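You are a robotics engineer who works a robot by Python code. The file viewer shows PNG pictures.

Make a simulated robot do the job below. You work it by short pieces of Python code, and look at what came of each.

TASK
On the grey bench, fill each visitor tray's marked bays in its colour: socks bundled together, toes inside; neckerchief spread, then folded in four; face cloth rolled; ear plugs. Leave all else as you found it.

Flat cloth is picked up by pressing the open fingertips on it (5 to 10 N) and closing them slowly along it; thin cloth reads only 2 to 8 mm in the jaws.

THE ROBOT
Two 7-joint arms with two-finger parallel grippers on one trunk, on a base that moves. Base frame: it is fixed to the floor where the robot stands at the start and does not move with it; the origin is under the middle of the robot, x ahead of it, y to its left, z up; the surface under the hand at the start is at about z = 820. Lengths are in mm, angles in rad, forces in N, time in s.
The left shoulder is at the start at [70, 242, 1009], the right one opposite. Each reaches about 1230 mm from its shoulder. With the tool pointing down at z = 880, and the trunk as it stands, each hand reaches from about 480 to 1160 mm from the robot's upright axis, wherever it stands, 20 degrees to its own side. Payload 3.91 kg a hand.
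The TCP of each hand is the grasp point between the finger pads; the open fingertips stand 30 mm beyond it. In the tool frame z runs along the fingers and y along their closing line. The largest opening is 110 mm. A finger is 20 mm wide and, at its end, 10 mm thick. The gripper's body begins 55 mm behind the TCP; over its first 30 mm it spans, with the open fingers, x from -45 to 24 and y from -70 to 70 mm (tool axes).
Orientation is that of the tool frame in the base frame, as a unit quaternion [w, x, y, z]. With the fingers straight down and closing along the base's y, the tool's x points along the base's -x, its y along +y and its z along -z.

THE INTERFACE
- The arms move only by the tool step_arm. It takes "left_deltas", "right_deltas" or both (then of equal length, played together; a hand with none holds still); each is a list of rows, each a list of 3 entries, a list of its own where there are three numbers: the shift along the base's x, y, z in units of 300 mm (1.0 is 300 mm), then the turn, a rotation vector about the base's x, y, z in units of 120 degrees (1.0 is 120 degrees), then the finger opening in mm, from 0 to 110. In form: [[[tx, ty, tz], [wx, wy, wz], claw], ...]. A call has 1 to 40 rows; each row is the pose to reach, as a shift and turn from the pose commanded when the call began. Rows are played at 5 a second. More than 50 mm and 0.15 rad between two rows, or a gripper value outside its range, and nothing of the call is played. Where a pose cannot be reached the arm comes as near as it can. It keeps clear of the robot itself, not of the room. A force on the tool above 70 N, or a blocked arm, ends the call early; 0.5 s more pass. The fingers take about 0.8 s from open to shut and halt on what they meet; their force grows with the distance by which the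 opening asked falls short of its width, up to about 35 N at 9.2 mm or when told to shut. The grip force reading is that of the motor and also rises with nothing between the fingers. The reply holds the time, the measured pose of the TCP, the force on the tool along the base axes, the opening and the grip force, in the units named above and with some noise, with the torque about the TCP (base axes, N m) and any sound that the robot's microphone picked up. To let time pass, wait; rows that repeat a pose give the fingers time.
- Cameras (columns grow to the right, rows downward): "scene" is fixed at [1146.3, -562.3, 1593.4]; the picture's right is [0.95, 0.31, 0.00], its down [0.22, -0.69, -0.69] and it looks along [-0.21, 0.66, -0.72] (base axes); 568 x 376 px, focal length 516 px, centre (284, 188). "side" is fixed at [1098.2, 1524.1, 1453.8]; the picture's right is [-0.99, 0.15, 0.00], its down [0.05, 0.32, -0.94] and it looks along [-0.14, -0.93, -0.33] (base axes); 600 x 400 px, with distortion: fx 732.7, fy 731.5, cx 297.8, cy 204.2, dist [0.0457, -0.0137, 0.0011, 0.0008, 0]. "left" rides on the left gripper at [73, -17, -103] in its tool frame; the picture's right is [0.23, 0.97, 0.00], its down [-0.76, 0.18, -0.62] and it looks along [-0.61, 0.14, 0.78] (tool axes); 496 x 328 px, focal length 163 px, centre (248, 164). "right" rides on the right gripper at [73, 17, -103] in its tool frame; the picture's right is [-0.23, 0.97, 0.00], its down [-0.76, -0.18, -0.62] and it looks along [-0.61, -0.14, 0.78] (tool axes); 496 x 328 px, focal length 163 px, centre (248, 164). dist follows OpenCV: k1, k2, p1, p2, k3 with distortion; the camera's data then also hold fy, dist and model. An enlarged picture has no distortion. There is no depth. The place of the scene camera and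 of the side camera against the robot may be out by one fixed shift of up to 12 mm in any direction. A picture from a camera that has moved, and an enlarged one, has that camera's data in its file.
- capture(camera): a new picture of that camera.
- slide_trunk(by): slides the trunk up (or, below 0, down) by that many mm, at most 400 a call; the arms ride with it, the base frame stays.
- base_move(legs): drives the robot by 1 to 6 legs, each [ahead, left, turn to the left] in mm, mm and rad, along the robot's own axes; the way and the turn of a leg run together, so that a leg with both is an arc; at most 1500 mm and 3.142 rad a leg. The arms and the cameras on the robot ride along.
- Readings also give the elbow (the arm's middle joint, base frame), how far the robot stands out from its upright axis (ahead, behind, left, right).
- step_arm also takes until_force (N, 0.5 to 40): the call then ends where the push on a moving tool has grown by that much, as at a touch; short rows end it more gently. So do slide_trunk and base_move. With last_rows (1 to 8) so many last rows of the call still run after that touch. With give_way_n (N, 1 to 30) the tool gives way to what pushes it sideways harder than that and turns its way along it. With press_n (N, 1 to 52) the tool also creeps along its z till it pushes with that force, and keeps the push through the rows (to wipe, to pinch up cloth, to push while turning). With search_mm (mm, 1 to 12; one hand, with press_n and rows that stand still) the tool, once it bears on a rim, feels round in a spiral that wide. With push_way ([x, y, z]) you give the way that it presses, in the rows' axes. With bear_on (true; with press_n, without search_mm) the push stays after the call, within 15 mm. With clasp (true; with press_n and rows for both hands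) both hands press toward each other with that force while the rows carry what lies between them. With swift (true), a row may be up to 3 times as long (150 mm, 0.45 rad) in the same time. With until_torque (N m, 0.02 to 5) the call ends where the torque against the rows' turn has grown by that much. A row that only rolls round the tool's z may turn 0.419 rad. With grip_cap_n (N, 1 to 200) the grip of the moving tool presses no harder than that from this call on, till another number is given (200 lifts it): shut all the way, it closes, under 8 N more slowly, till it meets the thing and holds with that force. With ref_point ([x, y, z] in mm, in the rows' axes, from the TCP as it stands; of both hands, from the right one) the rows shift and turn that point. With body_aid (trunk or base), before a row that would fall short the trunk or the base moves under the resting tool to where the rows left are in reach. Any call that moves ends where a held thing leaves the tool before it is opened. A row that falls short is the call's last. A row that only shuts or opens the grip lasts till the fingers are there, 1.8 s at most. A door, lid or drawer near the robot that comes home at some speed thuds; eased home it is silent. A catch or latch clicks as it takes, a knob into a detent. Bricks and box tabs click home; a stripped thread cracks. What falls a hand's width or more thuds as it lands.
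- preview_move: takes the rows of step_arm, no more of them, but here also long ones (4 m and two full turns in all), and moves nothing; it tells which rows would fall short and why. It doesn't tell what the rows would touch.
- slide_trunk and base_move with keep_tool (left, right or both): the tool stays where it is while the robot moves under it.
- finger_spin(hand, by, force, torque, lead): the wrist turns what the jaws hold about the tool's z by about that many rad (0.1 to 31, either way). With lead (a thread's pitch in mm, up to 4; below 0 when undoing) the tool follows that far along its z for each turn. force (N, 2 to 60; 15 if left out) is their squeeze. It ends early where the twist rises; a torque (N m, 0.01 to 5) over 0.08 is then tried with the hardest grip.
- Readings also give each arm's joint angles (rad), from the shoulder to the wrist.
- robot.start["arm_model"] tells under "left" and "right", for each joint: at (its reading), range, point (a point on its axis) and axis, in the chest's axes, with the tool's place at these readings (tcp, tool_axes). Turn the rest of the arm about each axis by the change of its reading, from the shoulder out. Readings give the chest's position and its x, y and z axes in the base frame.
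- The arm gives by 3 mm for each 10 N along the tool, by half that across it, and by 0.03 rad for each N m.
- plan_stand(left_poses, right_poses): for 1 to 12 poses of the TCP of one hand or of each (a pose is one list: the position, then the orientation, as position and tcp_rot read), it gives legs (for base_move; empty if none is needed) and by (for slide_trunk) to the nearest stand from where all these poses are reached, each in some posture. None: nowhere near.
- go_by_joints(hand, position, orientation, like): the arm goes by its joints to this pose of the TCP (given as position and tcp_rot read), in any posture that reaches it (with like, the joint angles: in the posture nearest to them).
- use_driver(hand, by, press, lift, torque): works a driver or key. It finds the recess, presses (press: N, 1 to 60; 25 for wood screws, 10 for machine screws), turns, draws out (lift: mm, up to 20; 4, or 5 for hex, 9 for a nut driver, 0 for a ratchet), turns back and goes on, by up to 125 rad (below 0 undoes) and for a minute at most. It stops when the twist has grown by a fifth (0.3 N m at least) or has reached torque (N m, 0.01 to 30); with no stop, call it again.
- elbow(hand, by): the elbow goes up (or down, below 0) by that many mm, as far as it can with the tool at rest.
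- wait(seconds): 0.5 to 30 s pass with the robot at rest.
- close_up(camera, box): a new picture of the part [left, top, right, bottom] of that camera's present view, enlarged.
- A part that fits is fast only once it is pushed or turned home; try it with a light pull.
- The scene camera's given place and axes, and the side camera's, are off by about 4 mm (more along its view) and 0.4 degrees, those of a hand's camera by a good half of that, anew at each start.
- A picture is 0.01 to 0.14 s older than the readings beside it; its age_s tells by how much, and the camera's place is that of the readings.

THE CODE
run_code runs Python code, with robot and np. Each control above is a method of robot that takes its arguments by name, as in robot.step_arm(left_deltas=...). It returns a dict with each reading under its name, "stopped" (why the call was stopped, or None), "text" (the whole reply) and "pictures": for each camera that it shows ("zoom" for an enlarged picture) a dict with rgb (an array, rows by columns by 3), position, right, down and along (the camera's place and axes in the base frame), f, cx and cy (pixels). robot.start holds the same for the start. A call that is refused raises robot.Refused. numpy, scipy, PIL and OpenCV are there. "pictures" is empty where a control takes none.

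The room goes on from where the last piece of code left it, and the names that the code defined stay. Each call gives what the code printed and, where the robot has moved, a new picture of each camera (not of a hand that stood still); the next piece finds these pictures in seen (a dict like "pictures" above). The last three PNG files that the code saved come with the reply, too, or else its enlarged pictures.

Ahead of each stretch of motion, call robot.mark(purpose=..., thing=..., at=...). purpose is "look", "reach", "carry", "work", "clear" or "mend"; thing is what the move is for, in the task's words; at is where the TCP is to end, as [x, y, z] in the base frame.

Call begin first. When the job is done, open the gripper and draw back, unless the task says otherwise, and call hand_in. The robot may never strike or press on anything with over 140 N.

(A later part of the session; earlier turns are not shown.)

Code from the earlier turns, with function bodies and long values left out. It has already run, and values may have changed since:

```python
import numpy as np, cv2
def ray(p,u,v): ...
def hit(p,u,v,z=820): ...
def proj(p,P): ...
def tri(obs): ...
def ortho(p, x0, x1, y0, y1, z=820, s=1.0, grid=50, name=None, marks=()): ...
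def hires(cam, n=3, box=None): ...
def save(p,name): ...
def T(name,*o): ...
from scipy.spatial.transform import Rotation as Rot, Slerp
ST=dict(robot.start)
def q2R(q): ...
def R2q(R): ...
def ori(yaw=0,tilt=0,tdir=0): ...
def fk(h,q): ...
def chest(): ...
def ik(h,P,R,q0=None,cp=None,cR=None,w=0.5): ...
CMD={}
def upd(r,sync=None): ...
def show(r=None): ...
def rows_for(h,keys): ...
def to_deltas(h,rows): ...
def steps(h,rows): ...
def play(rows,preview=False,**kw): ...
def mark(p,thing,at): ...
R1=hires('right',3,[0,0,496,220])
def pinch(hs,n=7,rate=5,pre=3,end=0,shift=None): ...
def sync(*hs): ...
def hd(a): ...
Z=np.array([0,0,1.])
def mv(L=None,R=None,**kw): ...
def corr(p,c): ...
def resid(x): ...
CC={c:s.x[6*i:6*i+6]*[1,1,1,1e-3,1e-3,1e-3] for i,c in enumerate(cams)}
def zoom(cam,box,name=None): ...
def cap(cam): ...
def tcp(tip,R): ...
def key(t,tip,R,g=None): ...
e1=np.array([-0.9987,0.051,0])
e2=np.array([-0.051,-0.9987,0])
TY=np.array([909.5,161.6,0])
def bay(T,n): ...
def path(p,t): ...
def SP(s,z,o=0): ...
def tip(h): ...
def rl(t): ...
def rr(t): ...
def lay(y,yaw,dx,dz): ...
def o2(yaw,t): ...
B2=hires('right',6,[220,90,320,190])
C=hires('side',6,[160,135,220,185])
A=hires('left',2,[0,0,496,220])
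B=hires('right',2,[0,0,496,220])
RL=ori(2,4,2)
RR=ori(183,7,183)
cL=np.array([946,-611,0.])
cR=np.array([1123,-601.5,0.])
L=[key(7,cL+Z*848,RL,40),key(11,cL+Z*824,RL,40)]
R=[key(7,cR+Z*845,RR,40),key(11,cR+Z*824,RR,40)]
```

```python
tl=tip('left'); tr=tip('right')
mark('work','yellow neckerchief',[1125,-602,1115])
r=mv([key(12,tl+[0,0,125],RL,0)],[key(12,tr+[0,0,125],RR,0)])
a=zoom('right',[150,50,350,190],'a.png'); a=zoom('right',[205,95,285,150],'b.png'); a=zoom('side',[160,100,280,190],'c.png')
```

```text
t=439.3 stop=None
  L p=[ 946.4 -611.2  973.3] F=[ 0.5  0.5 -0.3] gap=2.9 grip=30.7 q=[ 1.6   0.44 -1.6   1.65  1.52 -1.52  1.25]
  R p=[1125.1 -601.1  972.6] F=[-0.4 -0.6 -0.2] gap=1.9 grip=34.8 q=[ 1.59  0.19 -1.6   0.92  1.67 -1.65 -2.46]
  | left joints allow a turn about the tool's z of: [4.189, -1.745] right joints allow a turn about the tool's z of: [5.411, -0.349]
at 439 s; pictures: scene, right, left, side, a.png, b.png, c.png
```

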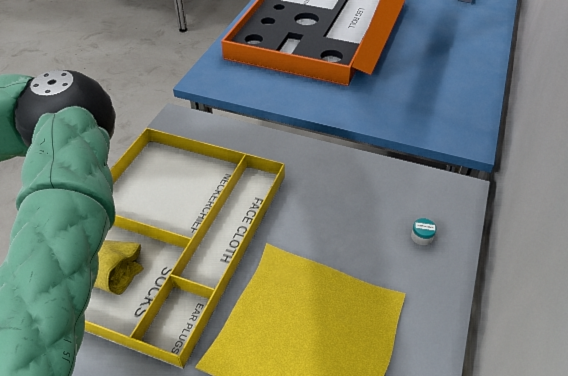

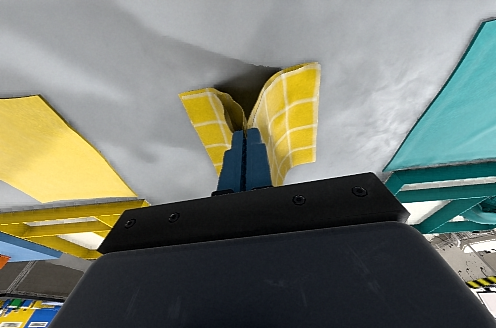

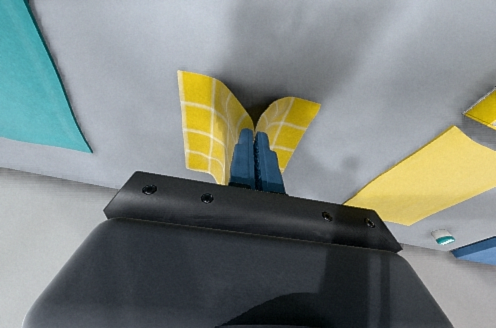

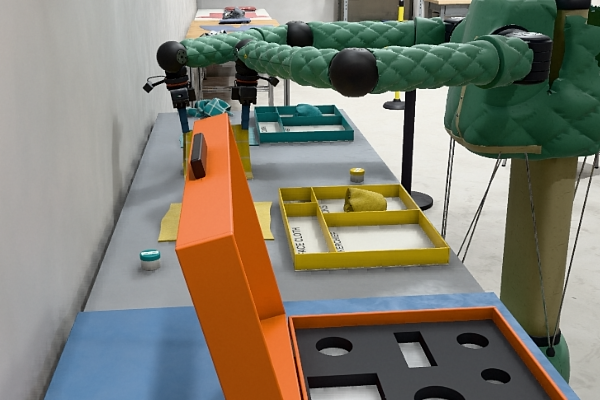

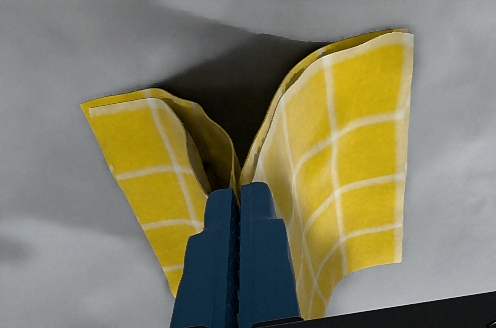

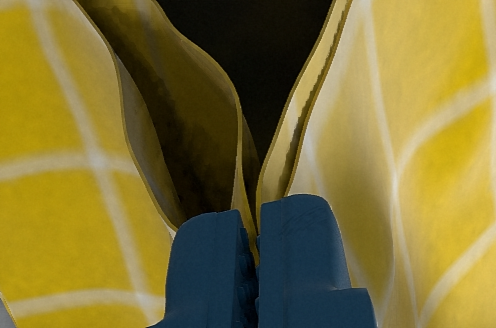

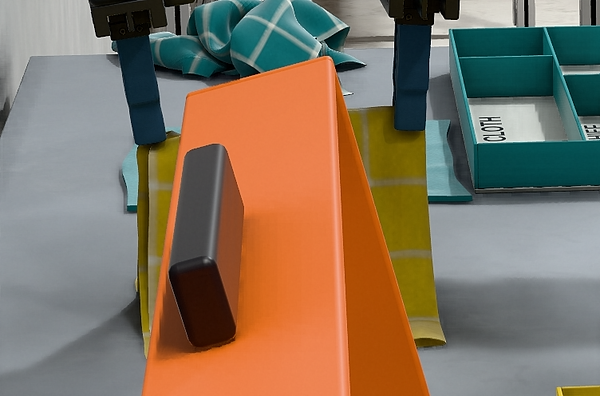

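```python
sync()
def setpair():
    global PAIR
    tl,tr=tip('left'),tip('right'); c=(tl+tr)/2; d=tr-tl; a=np.degrees(np.arctan2(d[1],d[0]))
    Q=Rot.from_euler('z',a,degrees=True)
    PAIR={h:(Q.inv().apply(tip(h)-c),Q.inv()*CMD[h][1]) for h in('left','right')}
    return c,a
def pair(keys):
    """keys: (row, centre of the tips, heading of the left-to-right line, lean about that line, gap)"""
    out={'left':[],'right':[]}
    for t,c,a,lean,g in keys:
        Q=Rot.from_euler('z',a,degrees=True)*Rot.from_euler('x',lean,degrees=True)
        for h in out: out[h].append(key(t,np.array(c,float)+Q.apply(PAIR[h][0]),Q*PAIR[h][1],g))
    return out['left'],out['right']
c,a=setpair(); print(c,a)
mark('carry','yellow neckerchief',[795,130,858])
L,R=pair([(8,c+[-15,0,95],a,0,0),(22,[775,-690,1092],-2.9,0,0)])
mv(L,R,preview=True)
r=mv(L,R)
a_=zoom('side',[230,50,380,190],'a.png'); a_=zoom('right',[150,30,350,190],'b.png'); a_=zoom('left',[150,30,350,190],'c.png')
```

```text
[1034.97 -606.21  943.1 ] 3.2547491205805335
left rows 22 max step 27.0 0.011
right rows 22 max step 27.6 0.011
every row is in reach
t=444.8 stop=None
  L p=[ 686.4 -686.1 1121.7] F=[ 0.5  0.6 -0.2] gap=2.9 grip=30.8 q=[ 1.77  0.39 -1.46  2.1   1.74 -1.64  1.66]
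  R p=[ 864.6 -697.2 1121.8] F=[-0.5 -0.1 -0.6] gap=1.9 grip=35.1 q=[ 1.73  0.65 -1.5   1.8   1.84 -1.74 -1.9 ]
  | left joints allow a turn about the tool's z of: [4.538, -1.396] right joints allow a turn about the tool's z of: [5.411, -1.047]
at 445 s; pictures: scene, right, left, side, a.png, b.png, c.png
```

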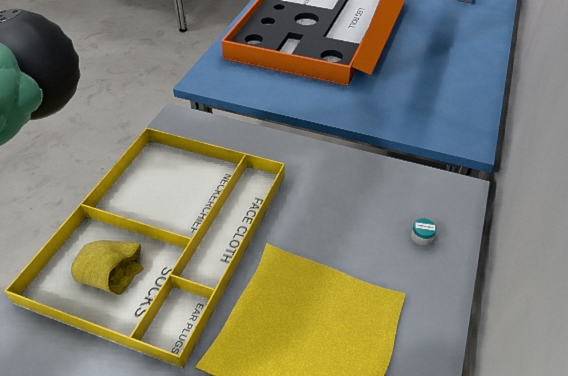

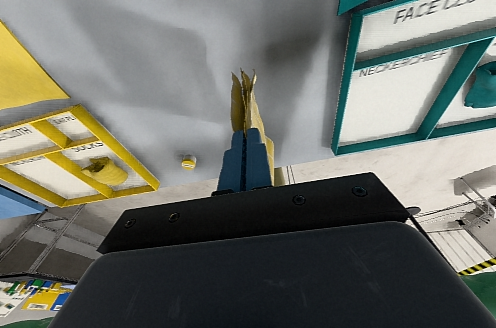

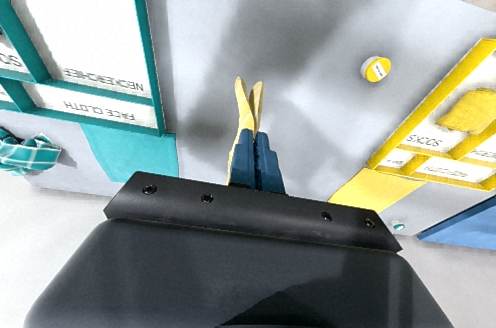

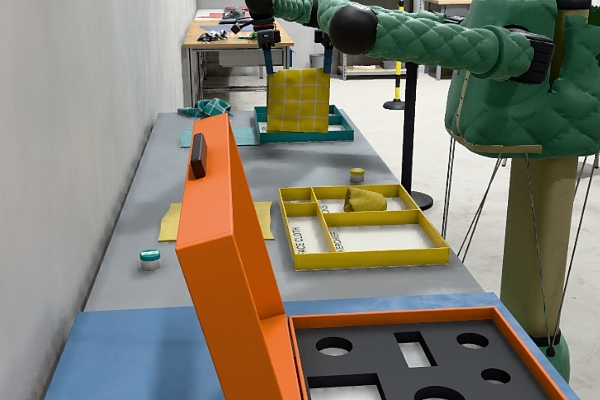

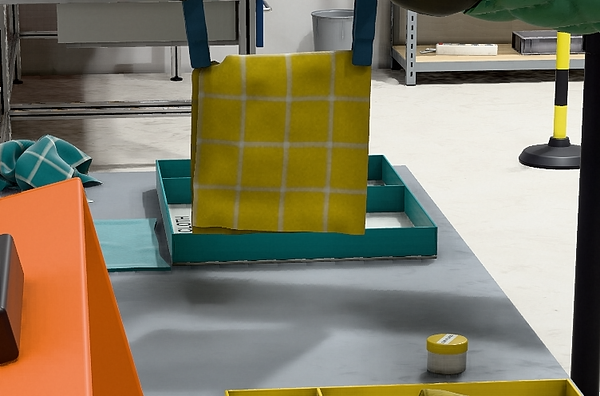

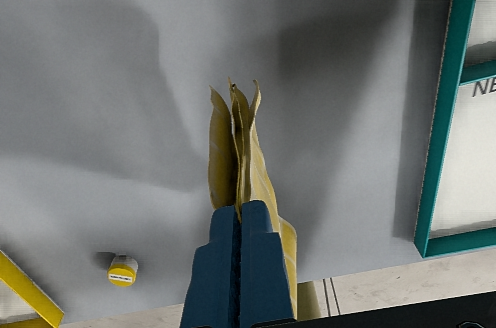

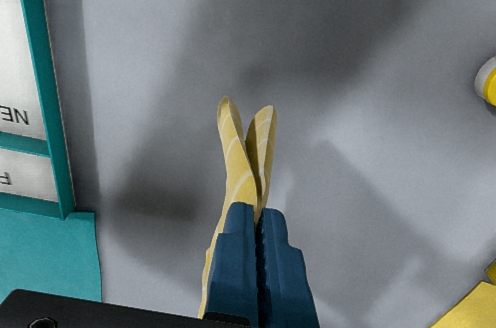

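```python
sc=cap('scene'); print('floor post',hit(sc,184,29,0))
r=upd(robot.base_move(legs=[[-78,680,0]]),['left','right']); show(r); print(ST['robot x, y, heading'],ST['left_elbow'])
c,a=setpair(); print(c,a)
bn=bay(TY,'neck'); print(bn)
def BP(T,s,z,dx=0):
    """point on the neckerchief bay's middle line, s from the tray's left outer wall"""
    return T+e1*(204.5+dx)+e2*s+Z*z
L,R=pair([(14,BP(TY,-105,1040),-2.9,0,0)])
mv(L,R,preview=True)
r=mv(L,R)
a_=zoom('scene',[100,40,300,200],'a.png'); a_=zoom('right',[100,0,400,200],'b.png'); a_=zoom('left',[100,0,400,200],'c.png')
```

```text
floor post [-307.34 1941.42    0.  ]
t=449.7 stop=None
  L p=[ 610.4   -0.2 1122. ] F=[ 0.5  0.6 -0.2] gap=2.9 grip=30.8 q=[ 1.77  0.39 -1.46  2.1   1.74 -1.64  1.66]
  R p=[ 788.9  -10.9 1121.6] F=[-0.4 -0.3 -0.3] gap=1.9 grip=35.4 q=[ 1.73  0.64 -1.5   1.8   1.84 -1.74 -1.9 ]
[53.7, 89.2, -0.002] [628.0, 500.0, 1276.0]
[ 698.87   -5.54 1091.95] -3.3684180141230278
[699.2   53.18   0.  ]
left rows 14 max step 30.5 0.001
right rows 14 max step 30.7 0.001
every row is in reach
t=453.9 stop=None
  L p=[ 621.9  282.  1069.9] F=[0.6 0.4 0. ] gap=2.9 grip=30.8 q=[ 1.68  0.98 -1.47  2.32  1.67 -1.65  1.29]
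  R p=[ 800.6  273.7 1069.1] F=[-0.4 -0.4 -0.4] gap=1.9 grip=35.4 q=[ 1.68  0.16 -1.54  1.5   1.78 -1.65 -1.75]
  | left joints allow a turn about the tool's z of: [4.189, -1.745] right joints allow a turn about the tool's z of: [5.236, -1.222]
at 455 s; pictures: scene, right, left, side, a.png, b.png, c.png
```

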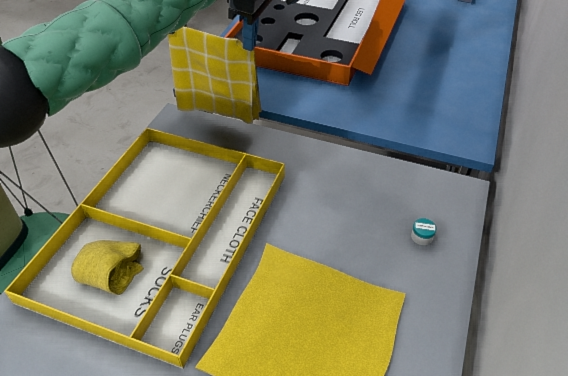

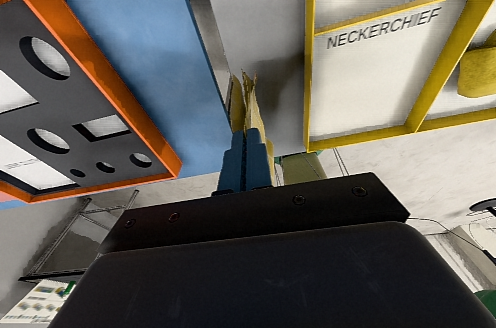

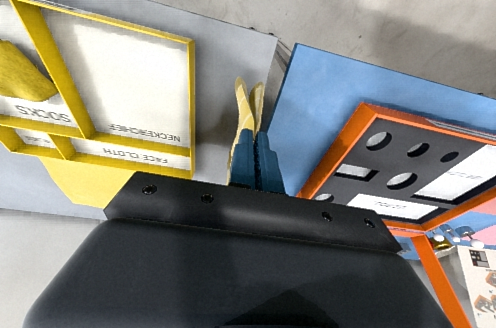

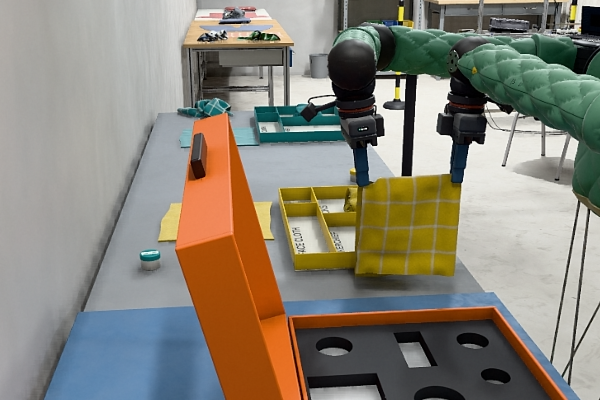

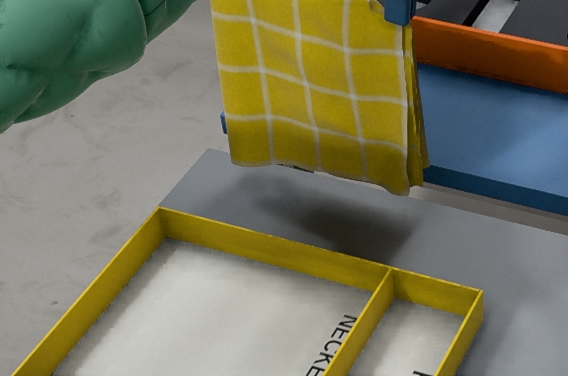

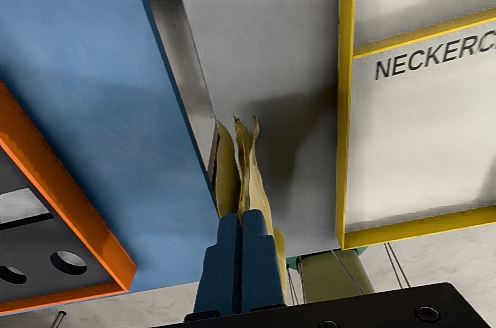

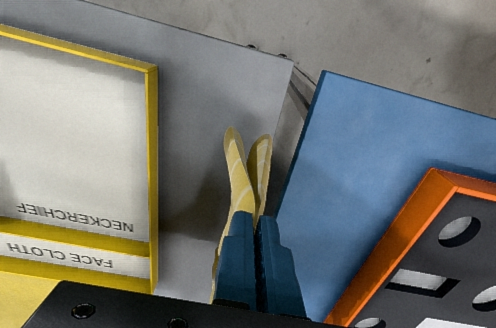

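```python
A=hires('left',2,[0,0,300,200]); B=hires('right',2,[250,0,496,200])
ms=[TY+e1*a+e2*b for a in(0,86.5,323) for b in (0,238)]
ia=ortho(A,540,940,-130,230,z=861,s=2,grid=20,marks=ms); ib=ortho(B,540,940,-130,230,z=861,s=2,grid=20,marks=ms)
save(np.hstack([ia,ib]),'a.png')
```

```text
at 455 s; pictures: a.png
```

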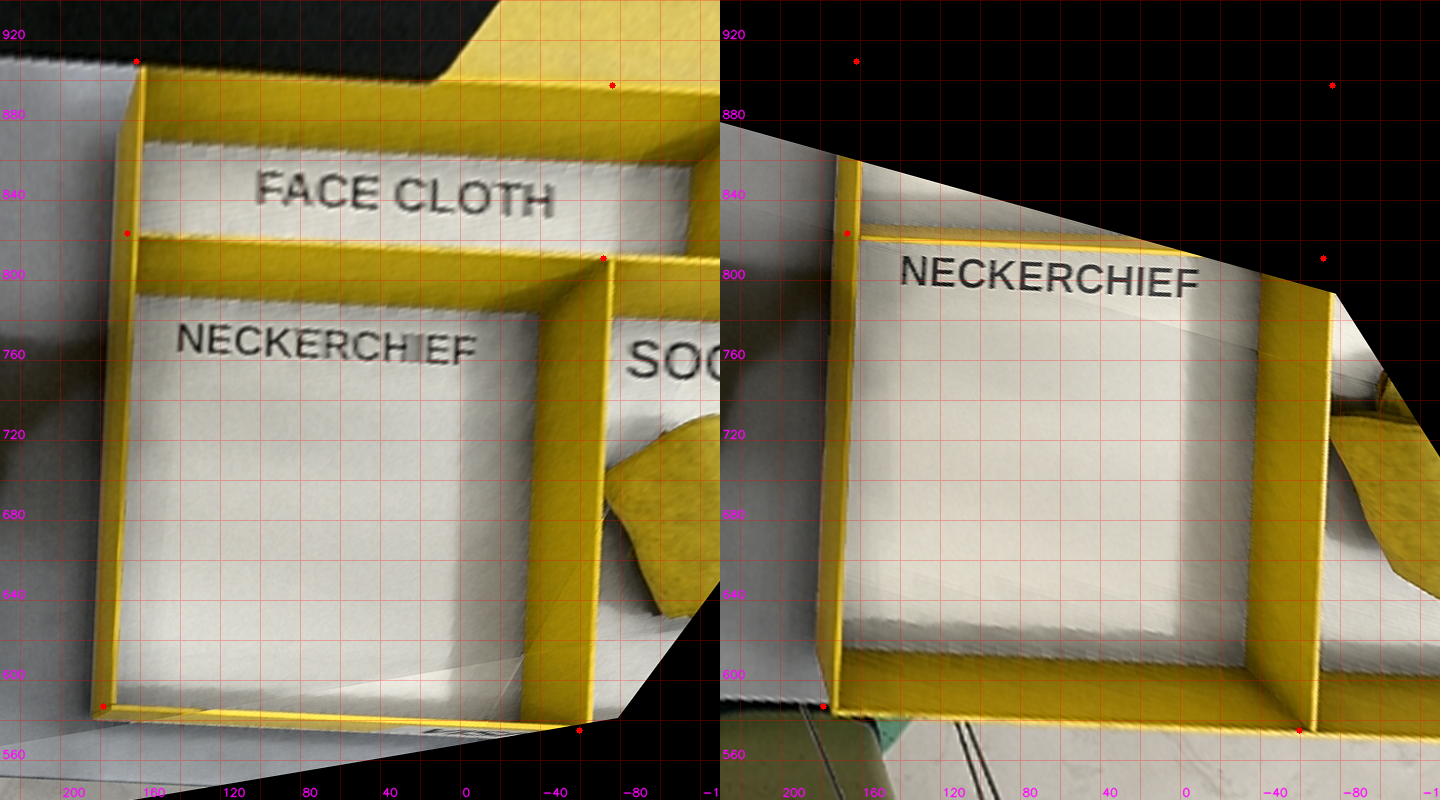

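```python
pts=[(4,-99,1003,0),(7,-76,974,2),(11,-34,932,5),(15,8,897,8),(19,54,866,11),(23,104,846,13),(28,160,837,15),(33,207,833,15)]
L,R=pair([(t,BP(TY,s,z,1),-2.9,ln,0) for t,s,z,ln in pts])
mv(L,R,preview=True)
r=mv(L,R)
a_=zoom('scene',[70,110,270,250],'a.png'); a_=zoom('right',[50,0,350,200],'b.png'); a_=zoom('left',[150,0,450,200],'c.png')
```

```text
left rows 33 max step 15.7 0.015
right rows 33 max step 15.7 0.015
every row is in reach
t=462.7 stop=None
  L p=[605.1 -37.8 861.8] F=[0.3 0.2 0.9] gap=2.9 grip=30.5 q=[ 1.46  0.22 -1.71  2.    1.37 -1.73  1.74]
  R p=[783.6 -46.2 861. ] F=[-0.6 -0.3  0.5] gap=1.9 grip=35.5 q=[ 1.4   0.78 -1.57  1.86  1.64 -1.31 -2.08]
  | left joints allow a turn about the tool's z of: [4.712, -1.396] right joints allow a turn about the tool's z of: [5.061, -0.873]
at 463 s; pictures: scene, right, left, side, a.png, b.png, c.png
```

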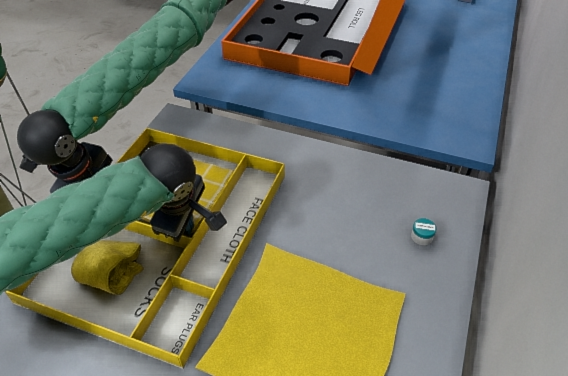

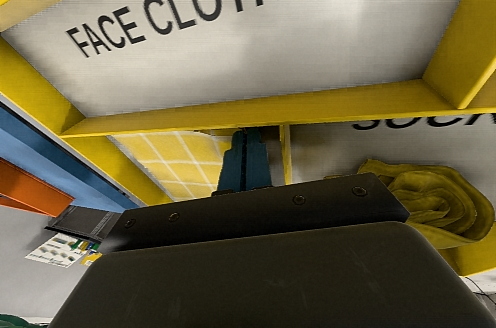

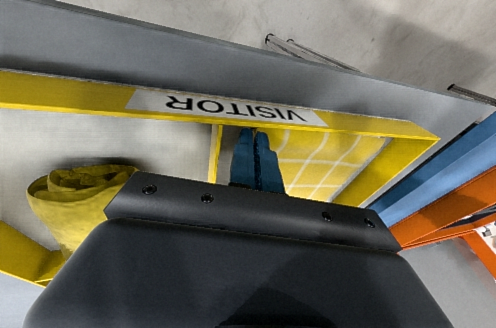

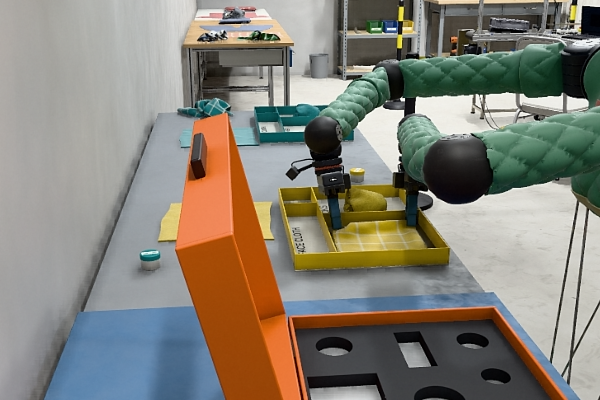

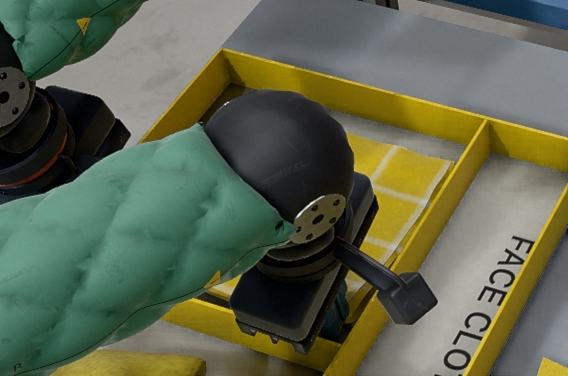

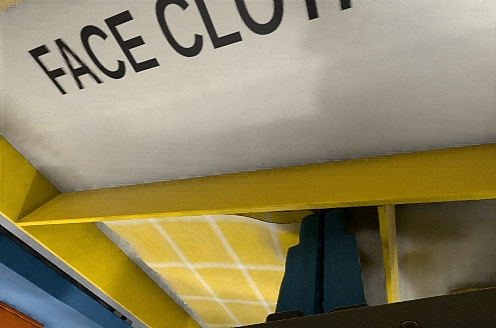

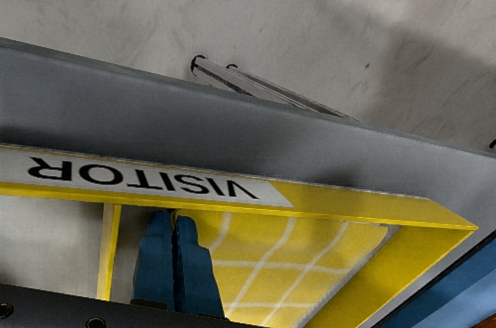

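```python
mark('clear','yellow neckerchief',[800,-60,990])
L,R=pair([(1,BP(TY,207,833,1),-2.9,15,16),(3,BP(TY,208,836,1),-2.9,15,16),(8,BP(TY,219,885,1),-2.9,12,16)])
L+=[key(20,[740,215,1000],ori(0),36)]; R+=[key(20,[830,-120,1000],ori(130),36)]
mv(L,R,preview=True)
r=mv(L,R)
a_=zoom('scene',[90,120,260,250],'a.png'); a_=zoom('side',[320,190,460,280],'b.png')
R1c=corr(R1,CC['right']); save(cv2.resize(R1['rgb'][370:600,190:470],None,fx=3,fy=3,interpolation=cv2.INTER_CUBIC),'c.png')
```

```text
left rows 20 max step 38.7 0.026
right rows 20 max step 15.7 0.105
every row is in reach
t=467.6 stop=None
  L p=[ 740.6  215.  1029.4] F=[0.2 0.3 0. ] gap=35.8 grip=0.0 q=[ 1.57  0.76 -1.45  2.02  1.61 -1.67  1.26]
  R p=[ 830.6 -119.2 1030. ] F=[ 0.  -0.3  0. ] gap=36.7 grip=0.1 q=[ 1.66  0.81 -1.58  1.82  1.64 -1.6  -1.26]
  | left joints allow a turn about the tool's z of: [4.189, -1.745] right joints allow a turn about the tool's z of: [4.189, -1.571]
at 468 s; pictures: scene, right, left, side, a.png, b.png, c.png
```

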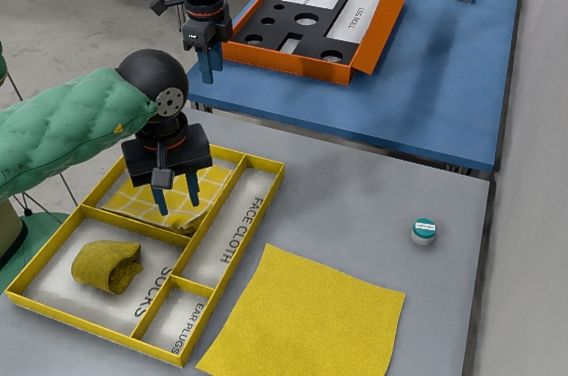

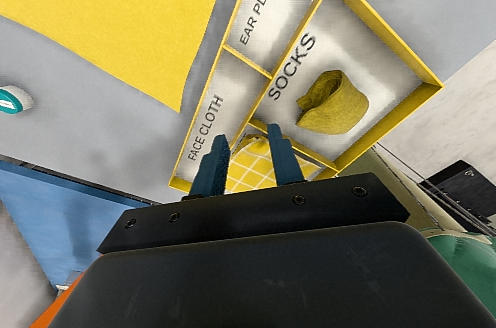

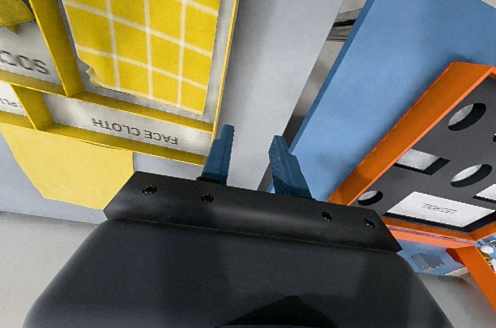

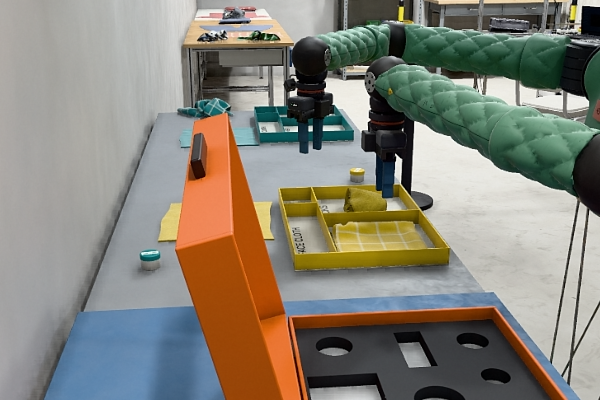

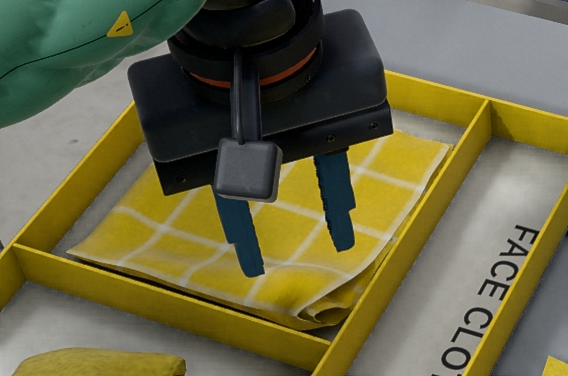

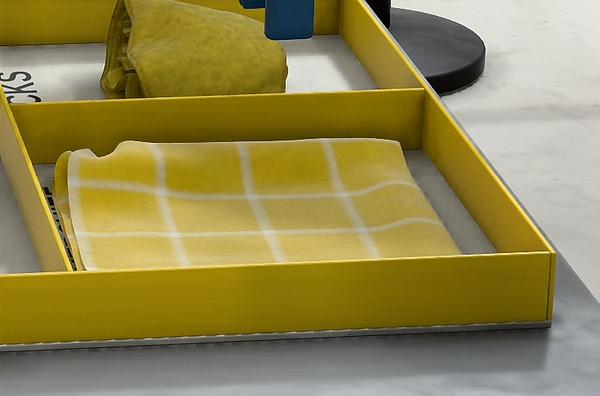

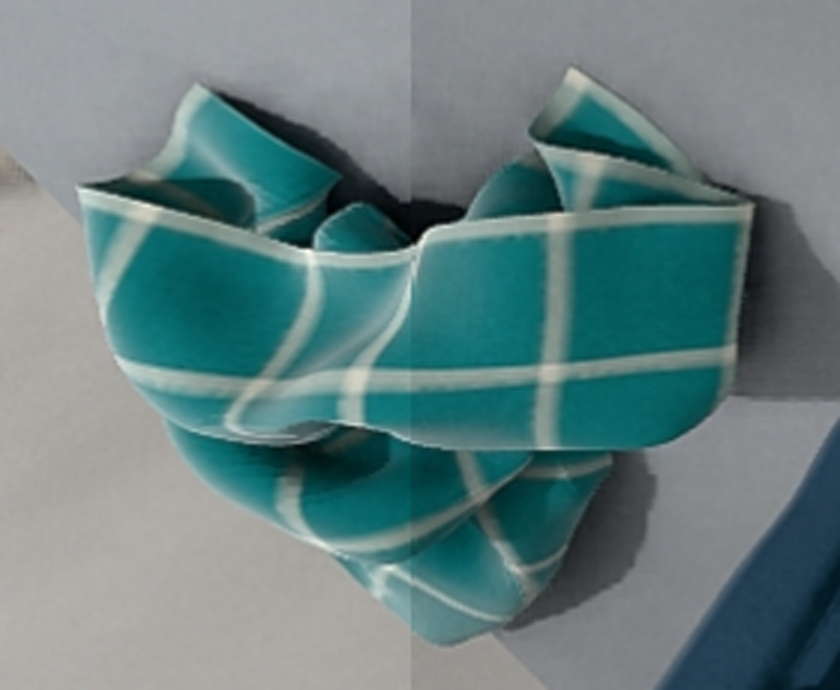

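```python
mark('reach','teal neckerchief',[865,-1420,1030])
r=upd(robot.base_move(legs=[[36,-1300,0]]),['left','right']); show(r); print(ST['robot x, y, heading'])
a_=zoom('scene',[90,120,260,250],'a.png')
A=hires('left',3,[0,60,250,200]); B=hires('right',3,[100,0,400,200]); save(A,'b.png'); save(B,'c.png')
```

```text
t=474.9 stop=None
  L p=[  779.1 -1080.3  1029.5] F=[0.  0.5 0.1] gap=35.8 grip=0.1 q=[ 1.57  0.77 -1.45  2.02  1.61 -1.67  1.26]
  R p=[  872.3 -1413.6  1029.9] F=[ 0.  -0.4 -0.4] gap=36.7 grip=0.1 q=[ 1.66  0.81 -1.58  1.82  1.64 -1.6  -1.26]
[93.4, -1214.8, 0.011]
at 475 s; pictures: scene, right, left, side, a.png, b.png, c.png
```

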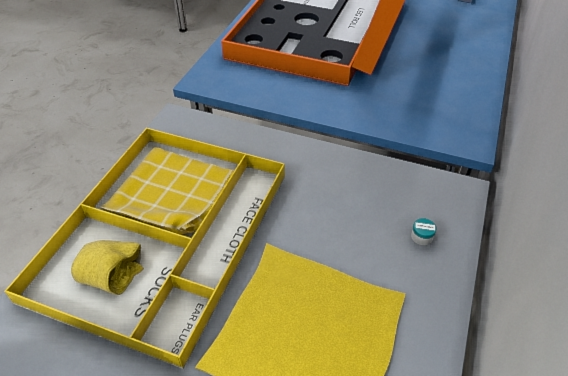

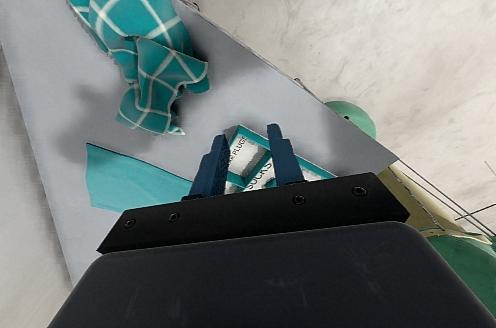

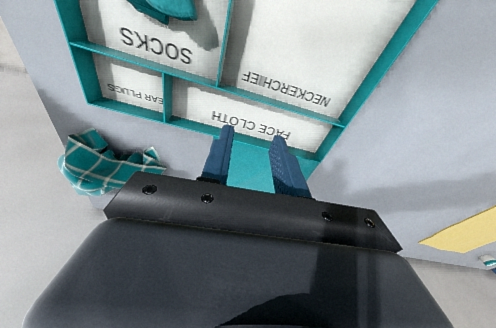

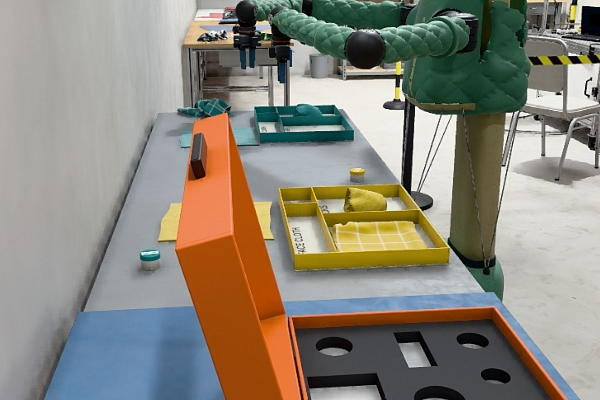

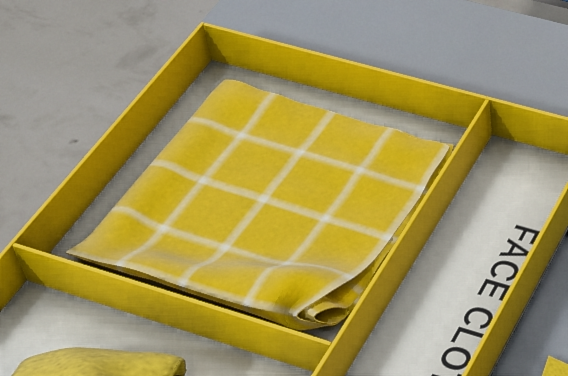

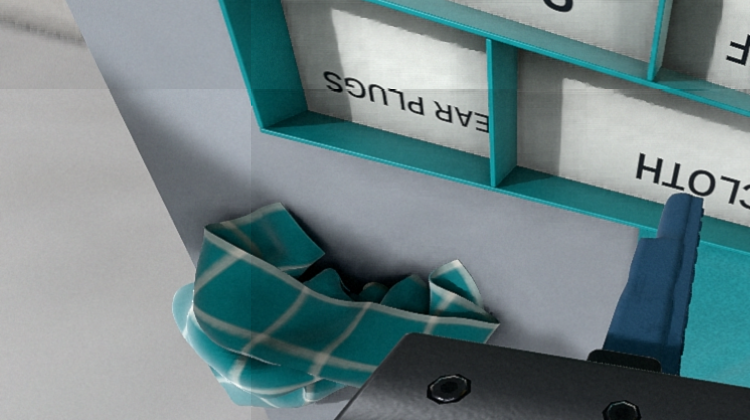

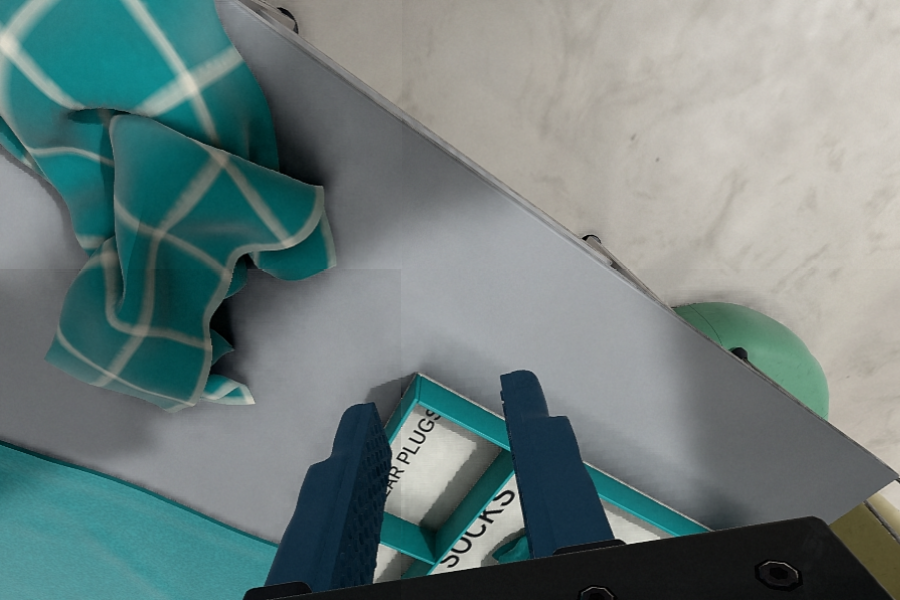

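```python
G1,r1=tri([(A,456,259),(B,255,403)]); G2,r2=tri([(A,279,202),(B,336,266)]); print(G1,r1,G2,r2)
print(tri([(R1c,380.7,392.7),(A,456,259),(B,255,403)]),tri([(R1c,256,398.3),(A,279,202),(B,336,266)]))
print('fold r',tri([(A,205,228),(B,323,187)]),'fold l',tri([(A,499,323),(B,192,405)]))
A6=hires('left',6,[50,115,180,205]); B6=hires('right',6,[105,30,225,150]); save(A6,'a.png'); save(B6,'b.png')
C=hires('side',6,[172,90,240,125]); save(C,'c.png')
```

```text
[  949.51 -1268.15   823.3 ] [np.float64(0.13880168490666392), np.float64(0.13880168490681566)] [  929.3  -1382.47   823.7 ] [np.float64(0.04871810745555931), np.float64(0.048718107455815715)]
(array([  949.83, -1268.03,   823.02]), [np.float64(0.4636012316589558), np.float64(0.21765258930275813), np.float64(0.4050199919441007)]) (array([  929.63, -1382.54,   823.8 ]), [np.float64(0.6553192570191603), np.float64(0.296934137977674), np.float64(0.38799639235840755)])
fold r (array([  947.58, -1420.9 ,   843.11]), [np.float64(1.1049265016120988), np.float64(1.1049265016116698)]) fold l (array([  995.29, -1241.08,   826.13]), [np.float64(7.9307054052769), np.float64(7.930705405276557)])
at 475 s; pictures: a.png, b.png, c.png
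```

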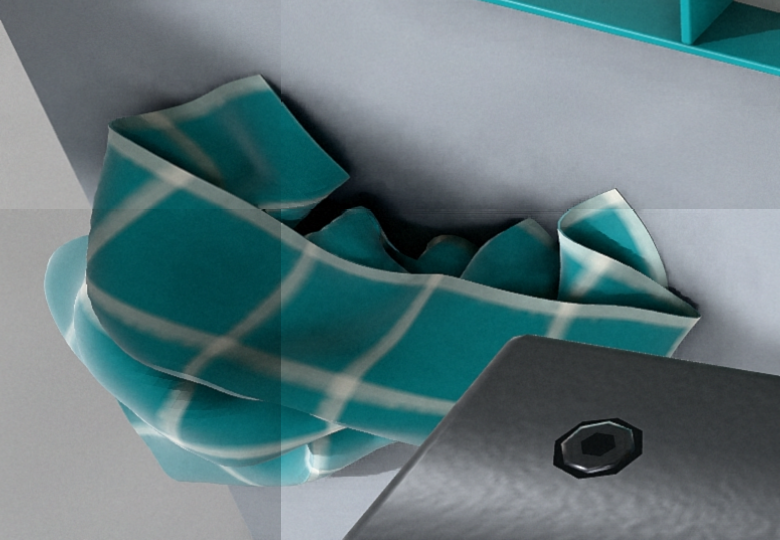

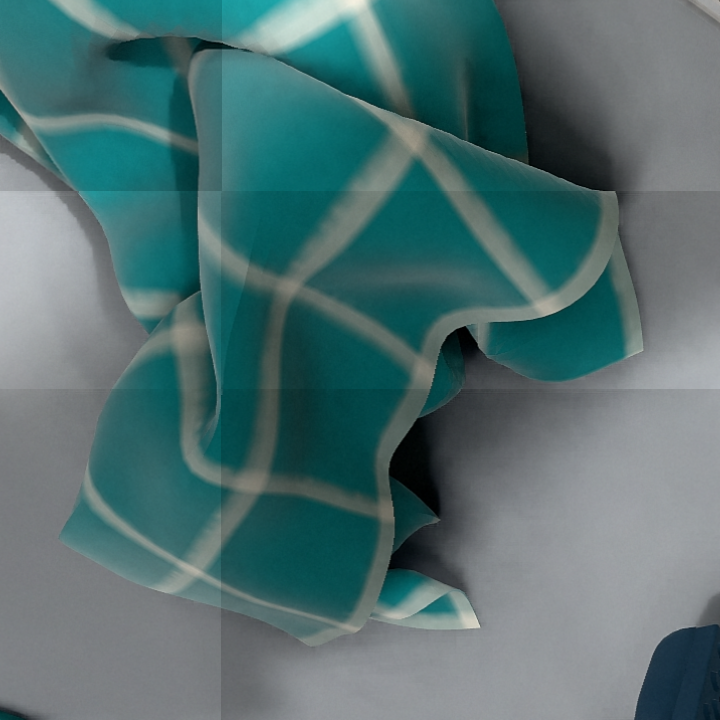

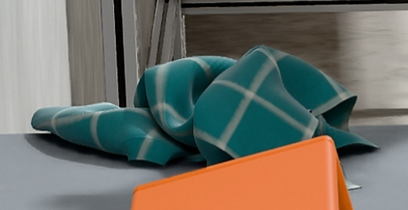

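```python
sync()
RL=ori(5); RR=ori(-8)
cL=np.array([957,-1268,0.])
L=[key(16,cL+[-4,0,880],RL,44)]
R=[key(22,[915,-1470,935],RR,48)]
mv(L,R,preview=True)
mark('reach','teal neckerchief corner',cL+Z*851)
r=mv(L,R)
A=hires('left',5,[190,70,310,190]); save(A,'a.png'); B=hires('right',4,[250,60,450,200]); save(B,'b.png')
ortho(A,920,1030,-1330,-1210,z=824,s=6,grid=20,name='c.png')
```

```text
left rows 25 max step 22.3 0.006
right rows 25 max step 5.8 0.145
every row is in reach
t=480.5 stop=None
  L p=[  953.1 -1268.7   909.5] F=[0.  0.7 0.3] gap=41.8 grip=0.1 q=[ 1.46  0.31 -1.54  1.43  1.46 -1.55  1.19]
  R p=[  914.7 -1470.9   964.7] F=[-0.2 -0.2 -0.3] gap=48.7 grip=0.0 q=[ 1.59  0.84 -1.62  1.72  1.57 -1.53  1.03]
  | left joints allow a turn about the tool's z of: [4.189, -1.745] right joints allow a turn about the tool's z of: [1.92, -4.014]
at 481 s; pictures: scene, right, left, side, a.png, b.png, c.png
```

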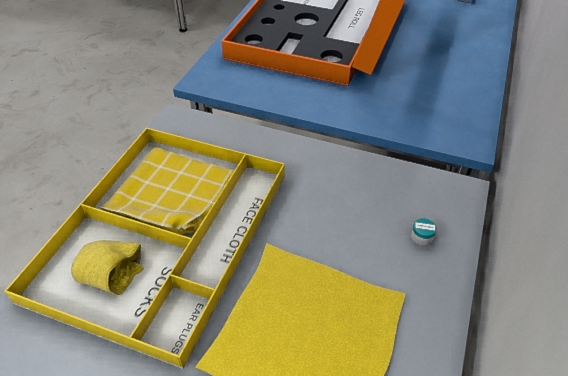

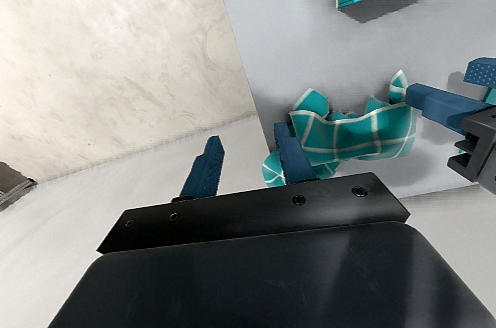

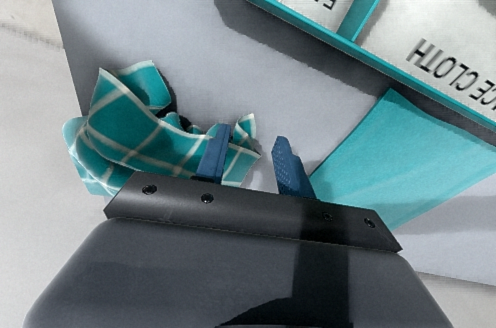

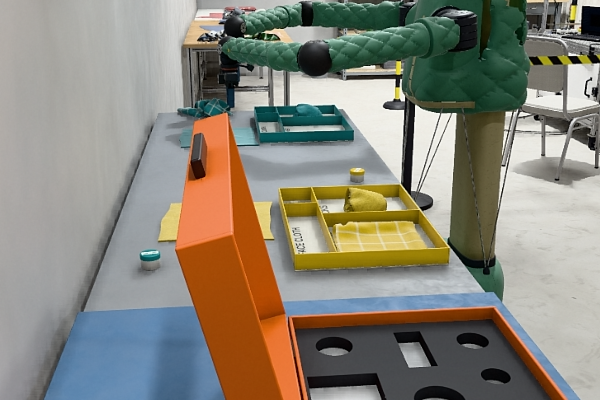

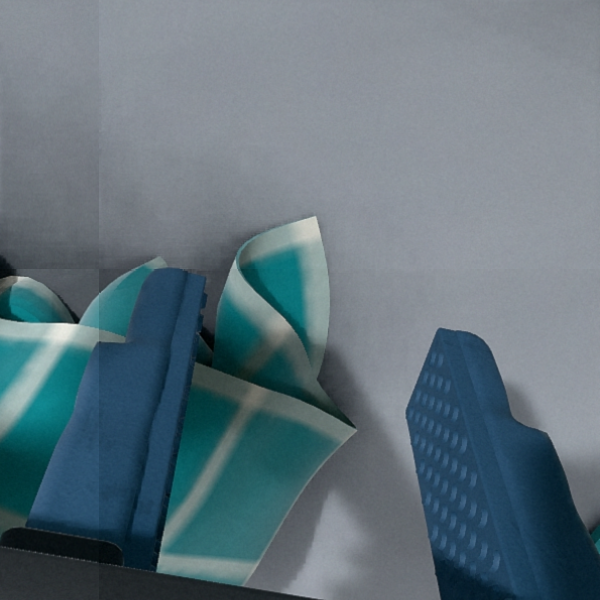

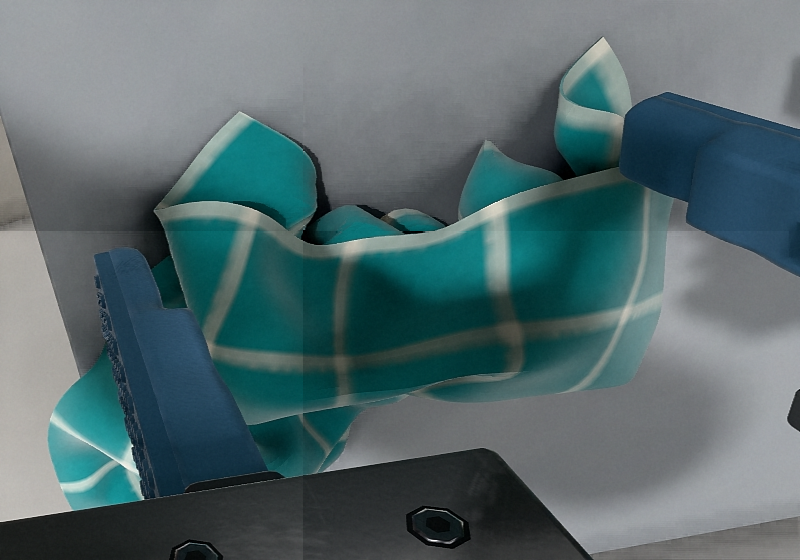

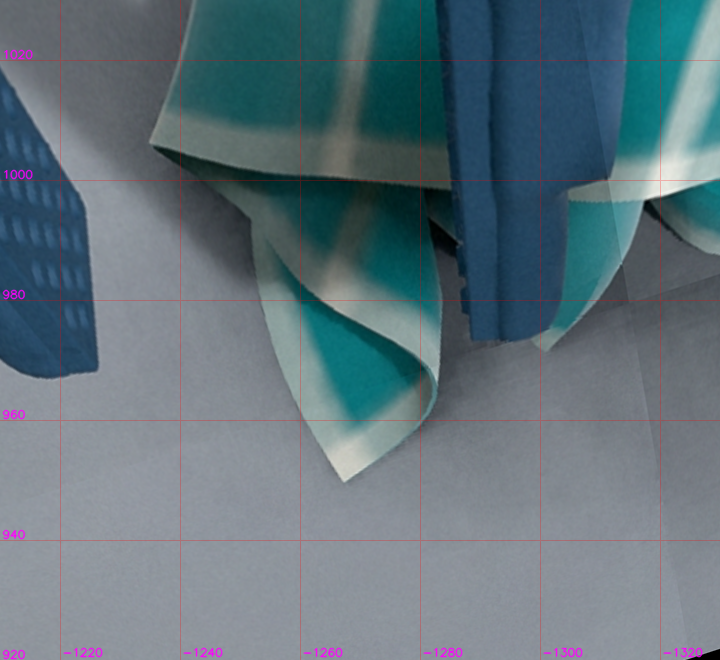

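```python
sync()
RL=ori(2); cL=np.array([959,-1268.5,0.])
r=mv(L=[key(4,cL+Z*842,RL,40),key(8,cL+Z*822,RL,40)])
r=pinch(['left'],n=4,rate=7,pre=2,shift={'left':[2,0,0]})
if ST['left_finger_gap']>0.8:
    r=mv(L=[key(4,cL+[-8,6,850],RL,0),key(10,[935,-1205,890],ori(5),0)])
a=zoom('left',[130,30,370,190],'a.png')
B=hires('right',4,[250,60,450,200]); save(B,'b.png')
```

```text
t=482.9 stop=None
  L p=[  959.2 -1268.6   852.1] F=[-0.1  0.4  0.3] gap=41.8 grip=0.1 q=[ 1.4   0.3  -1.55  1.39  1.41 -1.5   1.12]
  R p=[  914.8 -1470.9   964.6] F=[-0.3  0.  -0.3] gap=48.7 grip=0.0 q=[ 1.59  0.84 -1.62  1.72  1.57 -1.53  1.03]
  | left joints allow a turn about the tool's z of: [4.014, -1.92]
t=485.8 stop=None
  L p=[  960.6 -1269.3   850.3] F=[-1.3  0.2  4.3] gap=2.4 grip=12.2 q=[ 1.4   0.3  -1.55  1.38  1.41 -1.5   1.11]
  R p=[  914.5 -1470.9   964.8] F=[-0.2 -0.1 -0.2] gap=48.7 grip=0.1 q=[ 1.59  0.84 -1.62  1.72  1.57 -1.53  1.03]
  | left joints allow a turn about the tool's z of: [4.014, -1.92]
t=488.4 stop=None
  L p=[  935.1 -1204.6   919. ] F=[0.  0.5 0.2] gap=2.4 grip=12.6 q=[ 1.45  0.43 -1.51  1.55  1.45 -1.58  1.19]
  R p=[  914.8 -1470.9   964.6] F=[-0.2 -0.1 -0.2] gap=48.7 grip=0.1 q=[ 1.59  0.84 -1.62  1.72  1.57 -1.53  1.02]
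  | left joints allow a turn about the tool's z of: [4.014, -1.745]
at 488 s; pictures: scene, left, side, a.png, b.png
```

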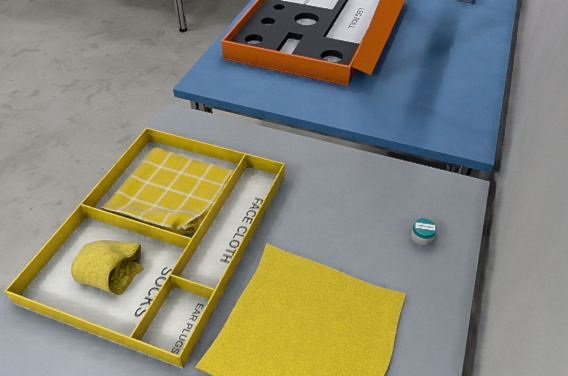

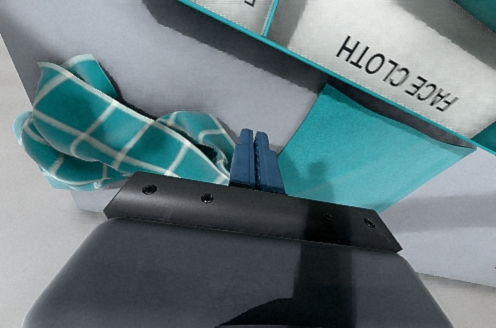

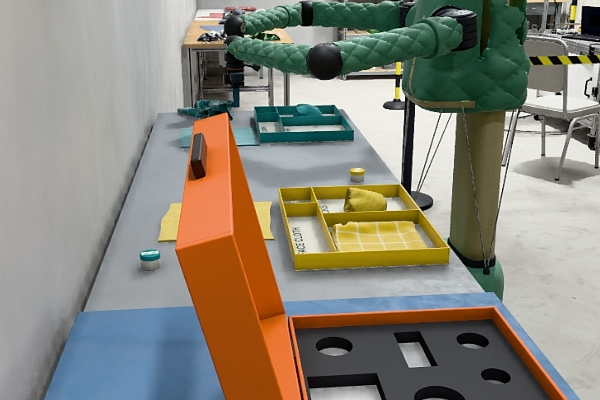

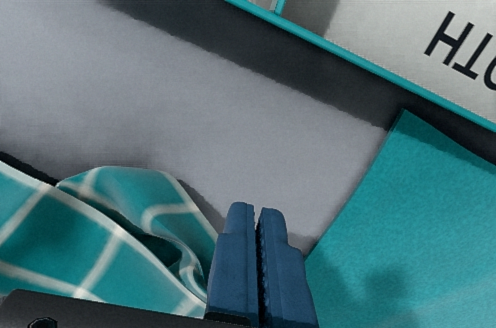

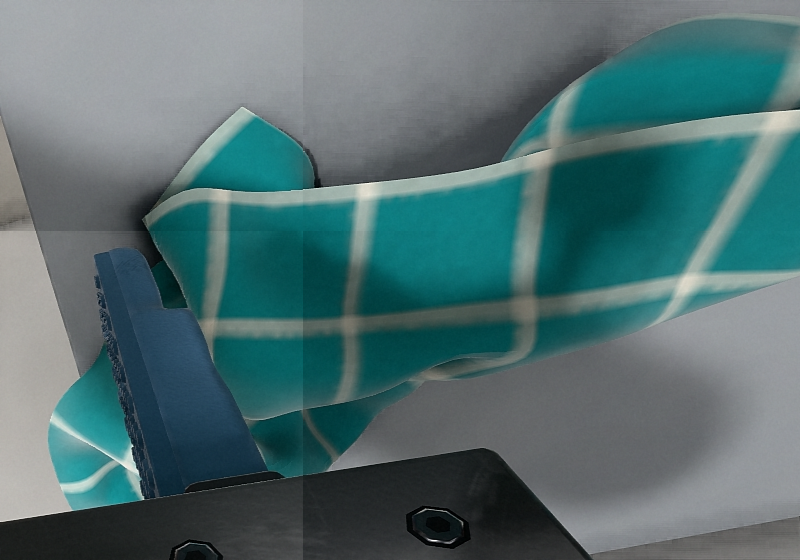

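```python
sync()
RR=ori(-10); cR=np.array([936,-1383,0.])
mark('reach','teal neckerchief corner',cR+Z*851)
r=mv([key(10,[1015,-1212,895],ori(10),0)],[key(11,cR+[-6,0,872],RR,48)])
B=hires('right',5,[190,70,310,190]); save(B,'a.png'); A=hires('left',4,[20,30,200,190]); save(A,'b.png')
ortho(B,900,1010,-1445,-1325,z=823,s=6,grid=20,name='c.png')
```

```text
t=491.5 stop=None
  L p=[ 1015.3 -1212.1   924.4] F=[0.  0.4 0.1] gap=2.4 grip=12.1 q=[ 1.47  0.33 -1.5   1.3   1.46 -1.57  1.12]
  R p=[  930.3 -1383.8   902. ] F=[-0.3 -0.4 -0.1] gap=48.7 grip=0.2 q=[ 1.53  0.7  -1.64  1.66  1.52 -1.47  1.14]
  | left joints allow a turn about the tool's z of: [4.014, -1.92] right joints allow a turn about the tool's z of: [1.92, -4.014]
at 492 s; pictures: scene, right, left, side, a.png, b.png, c.png
```

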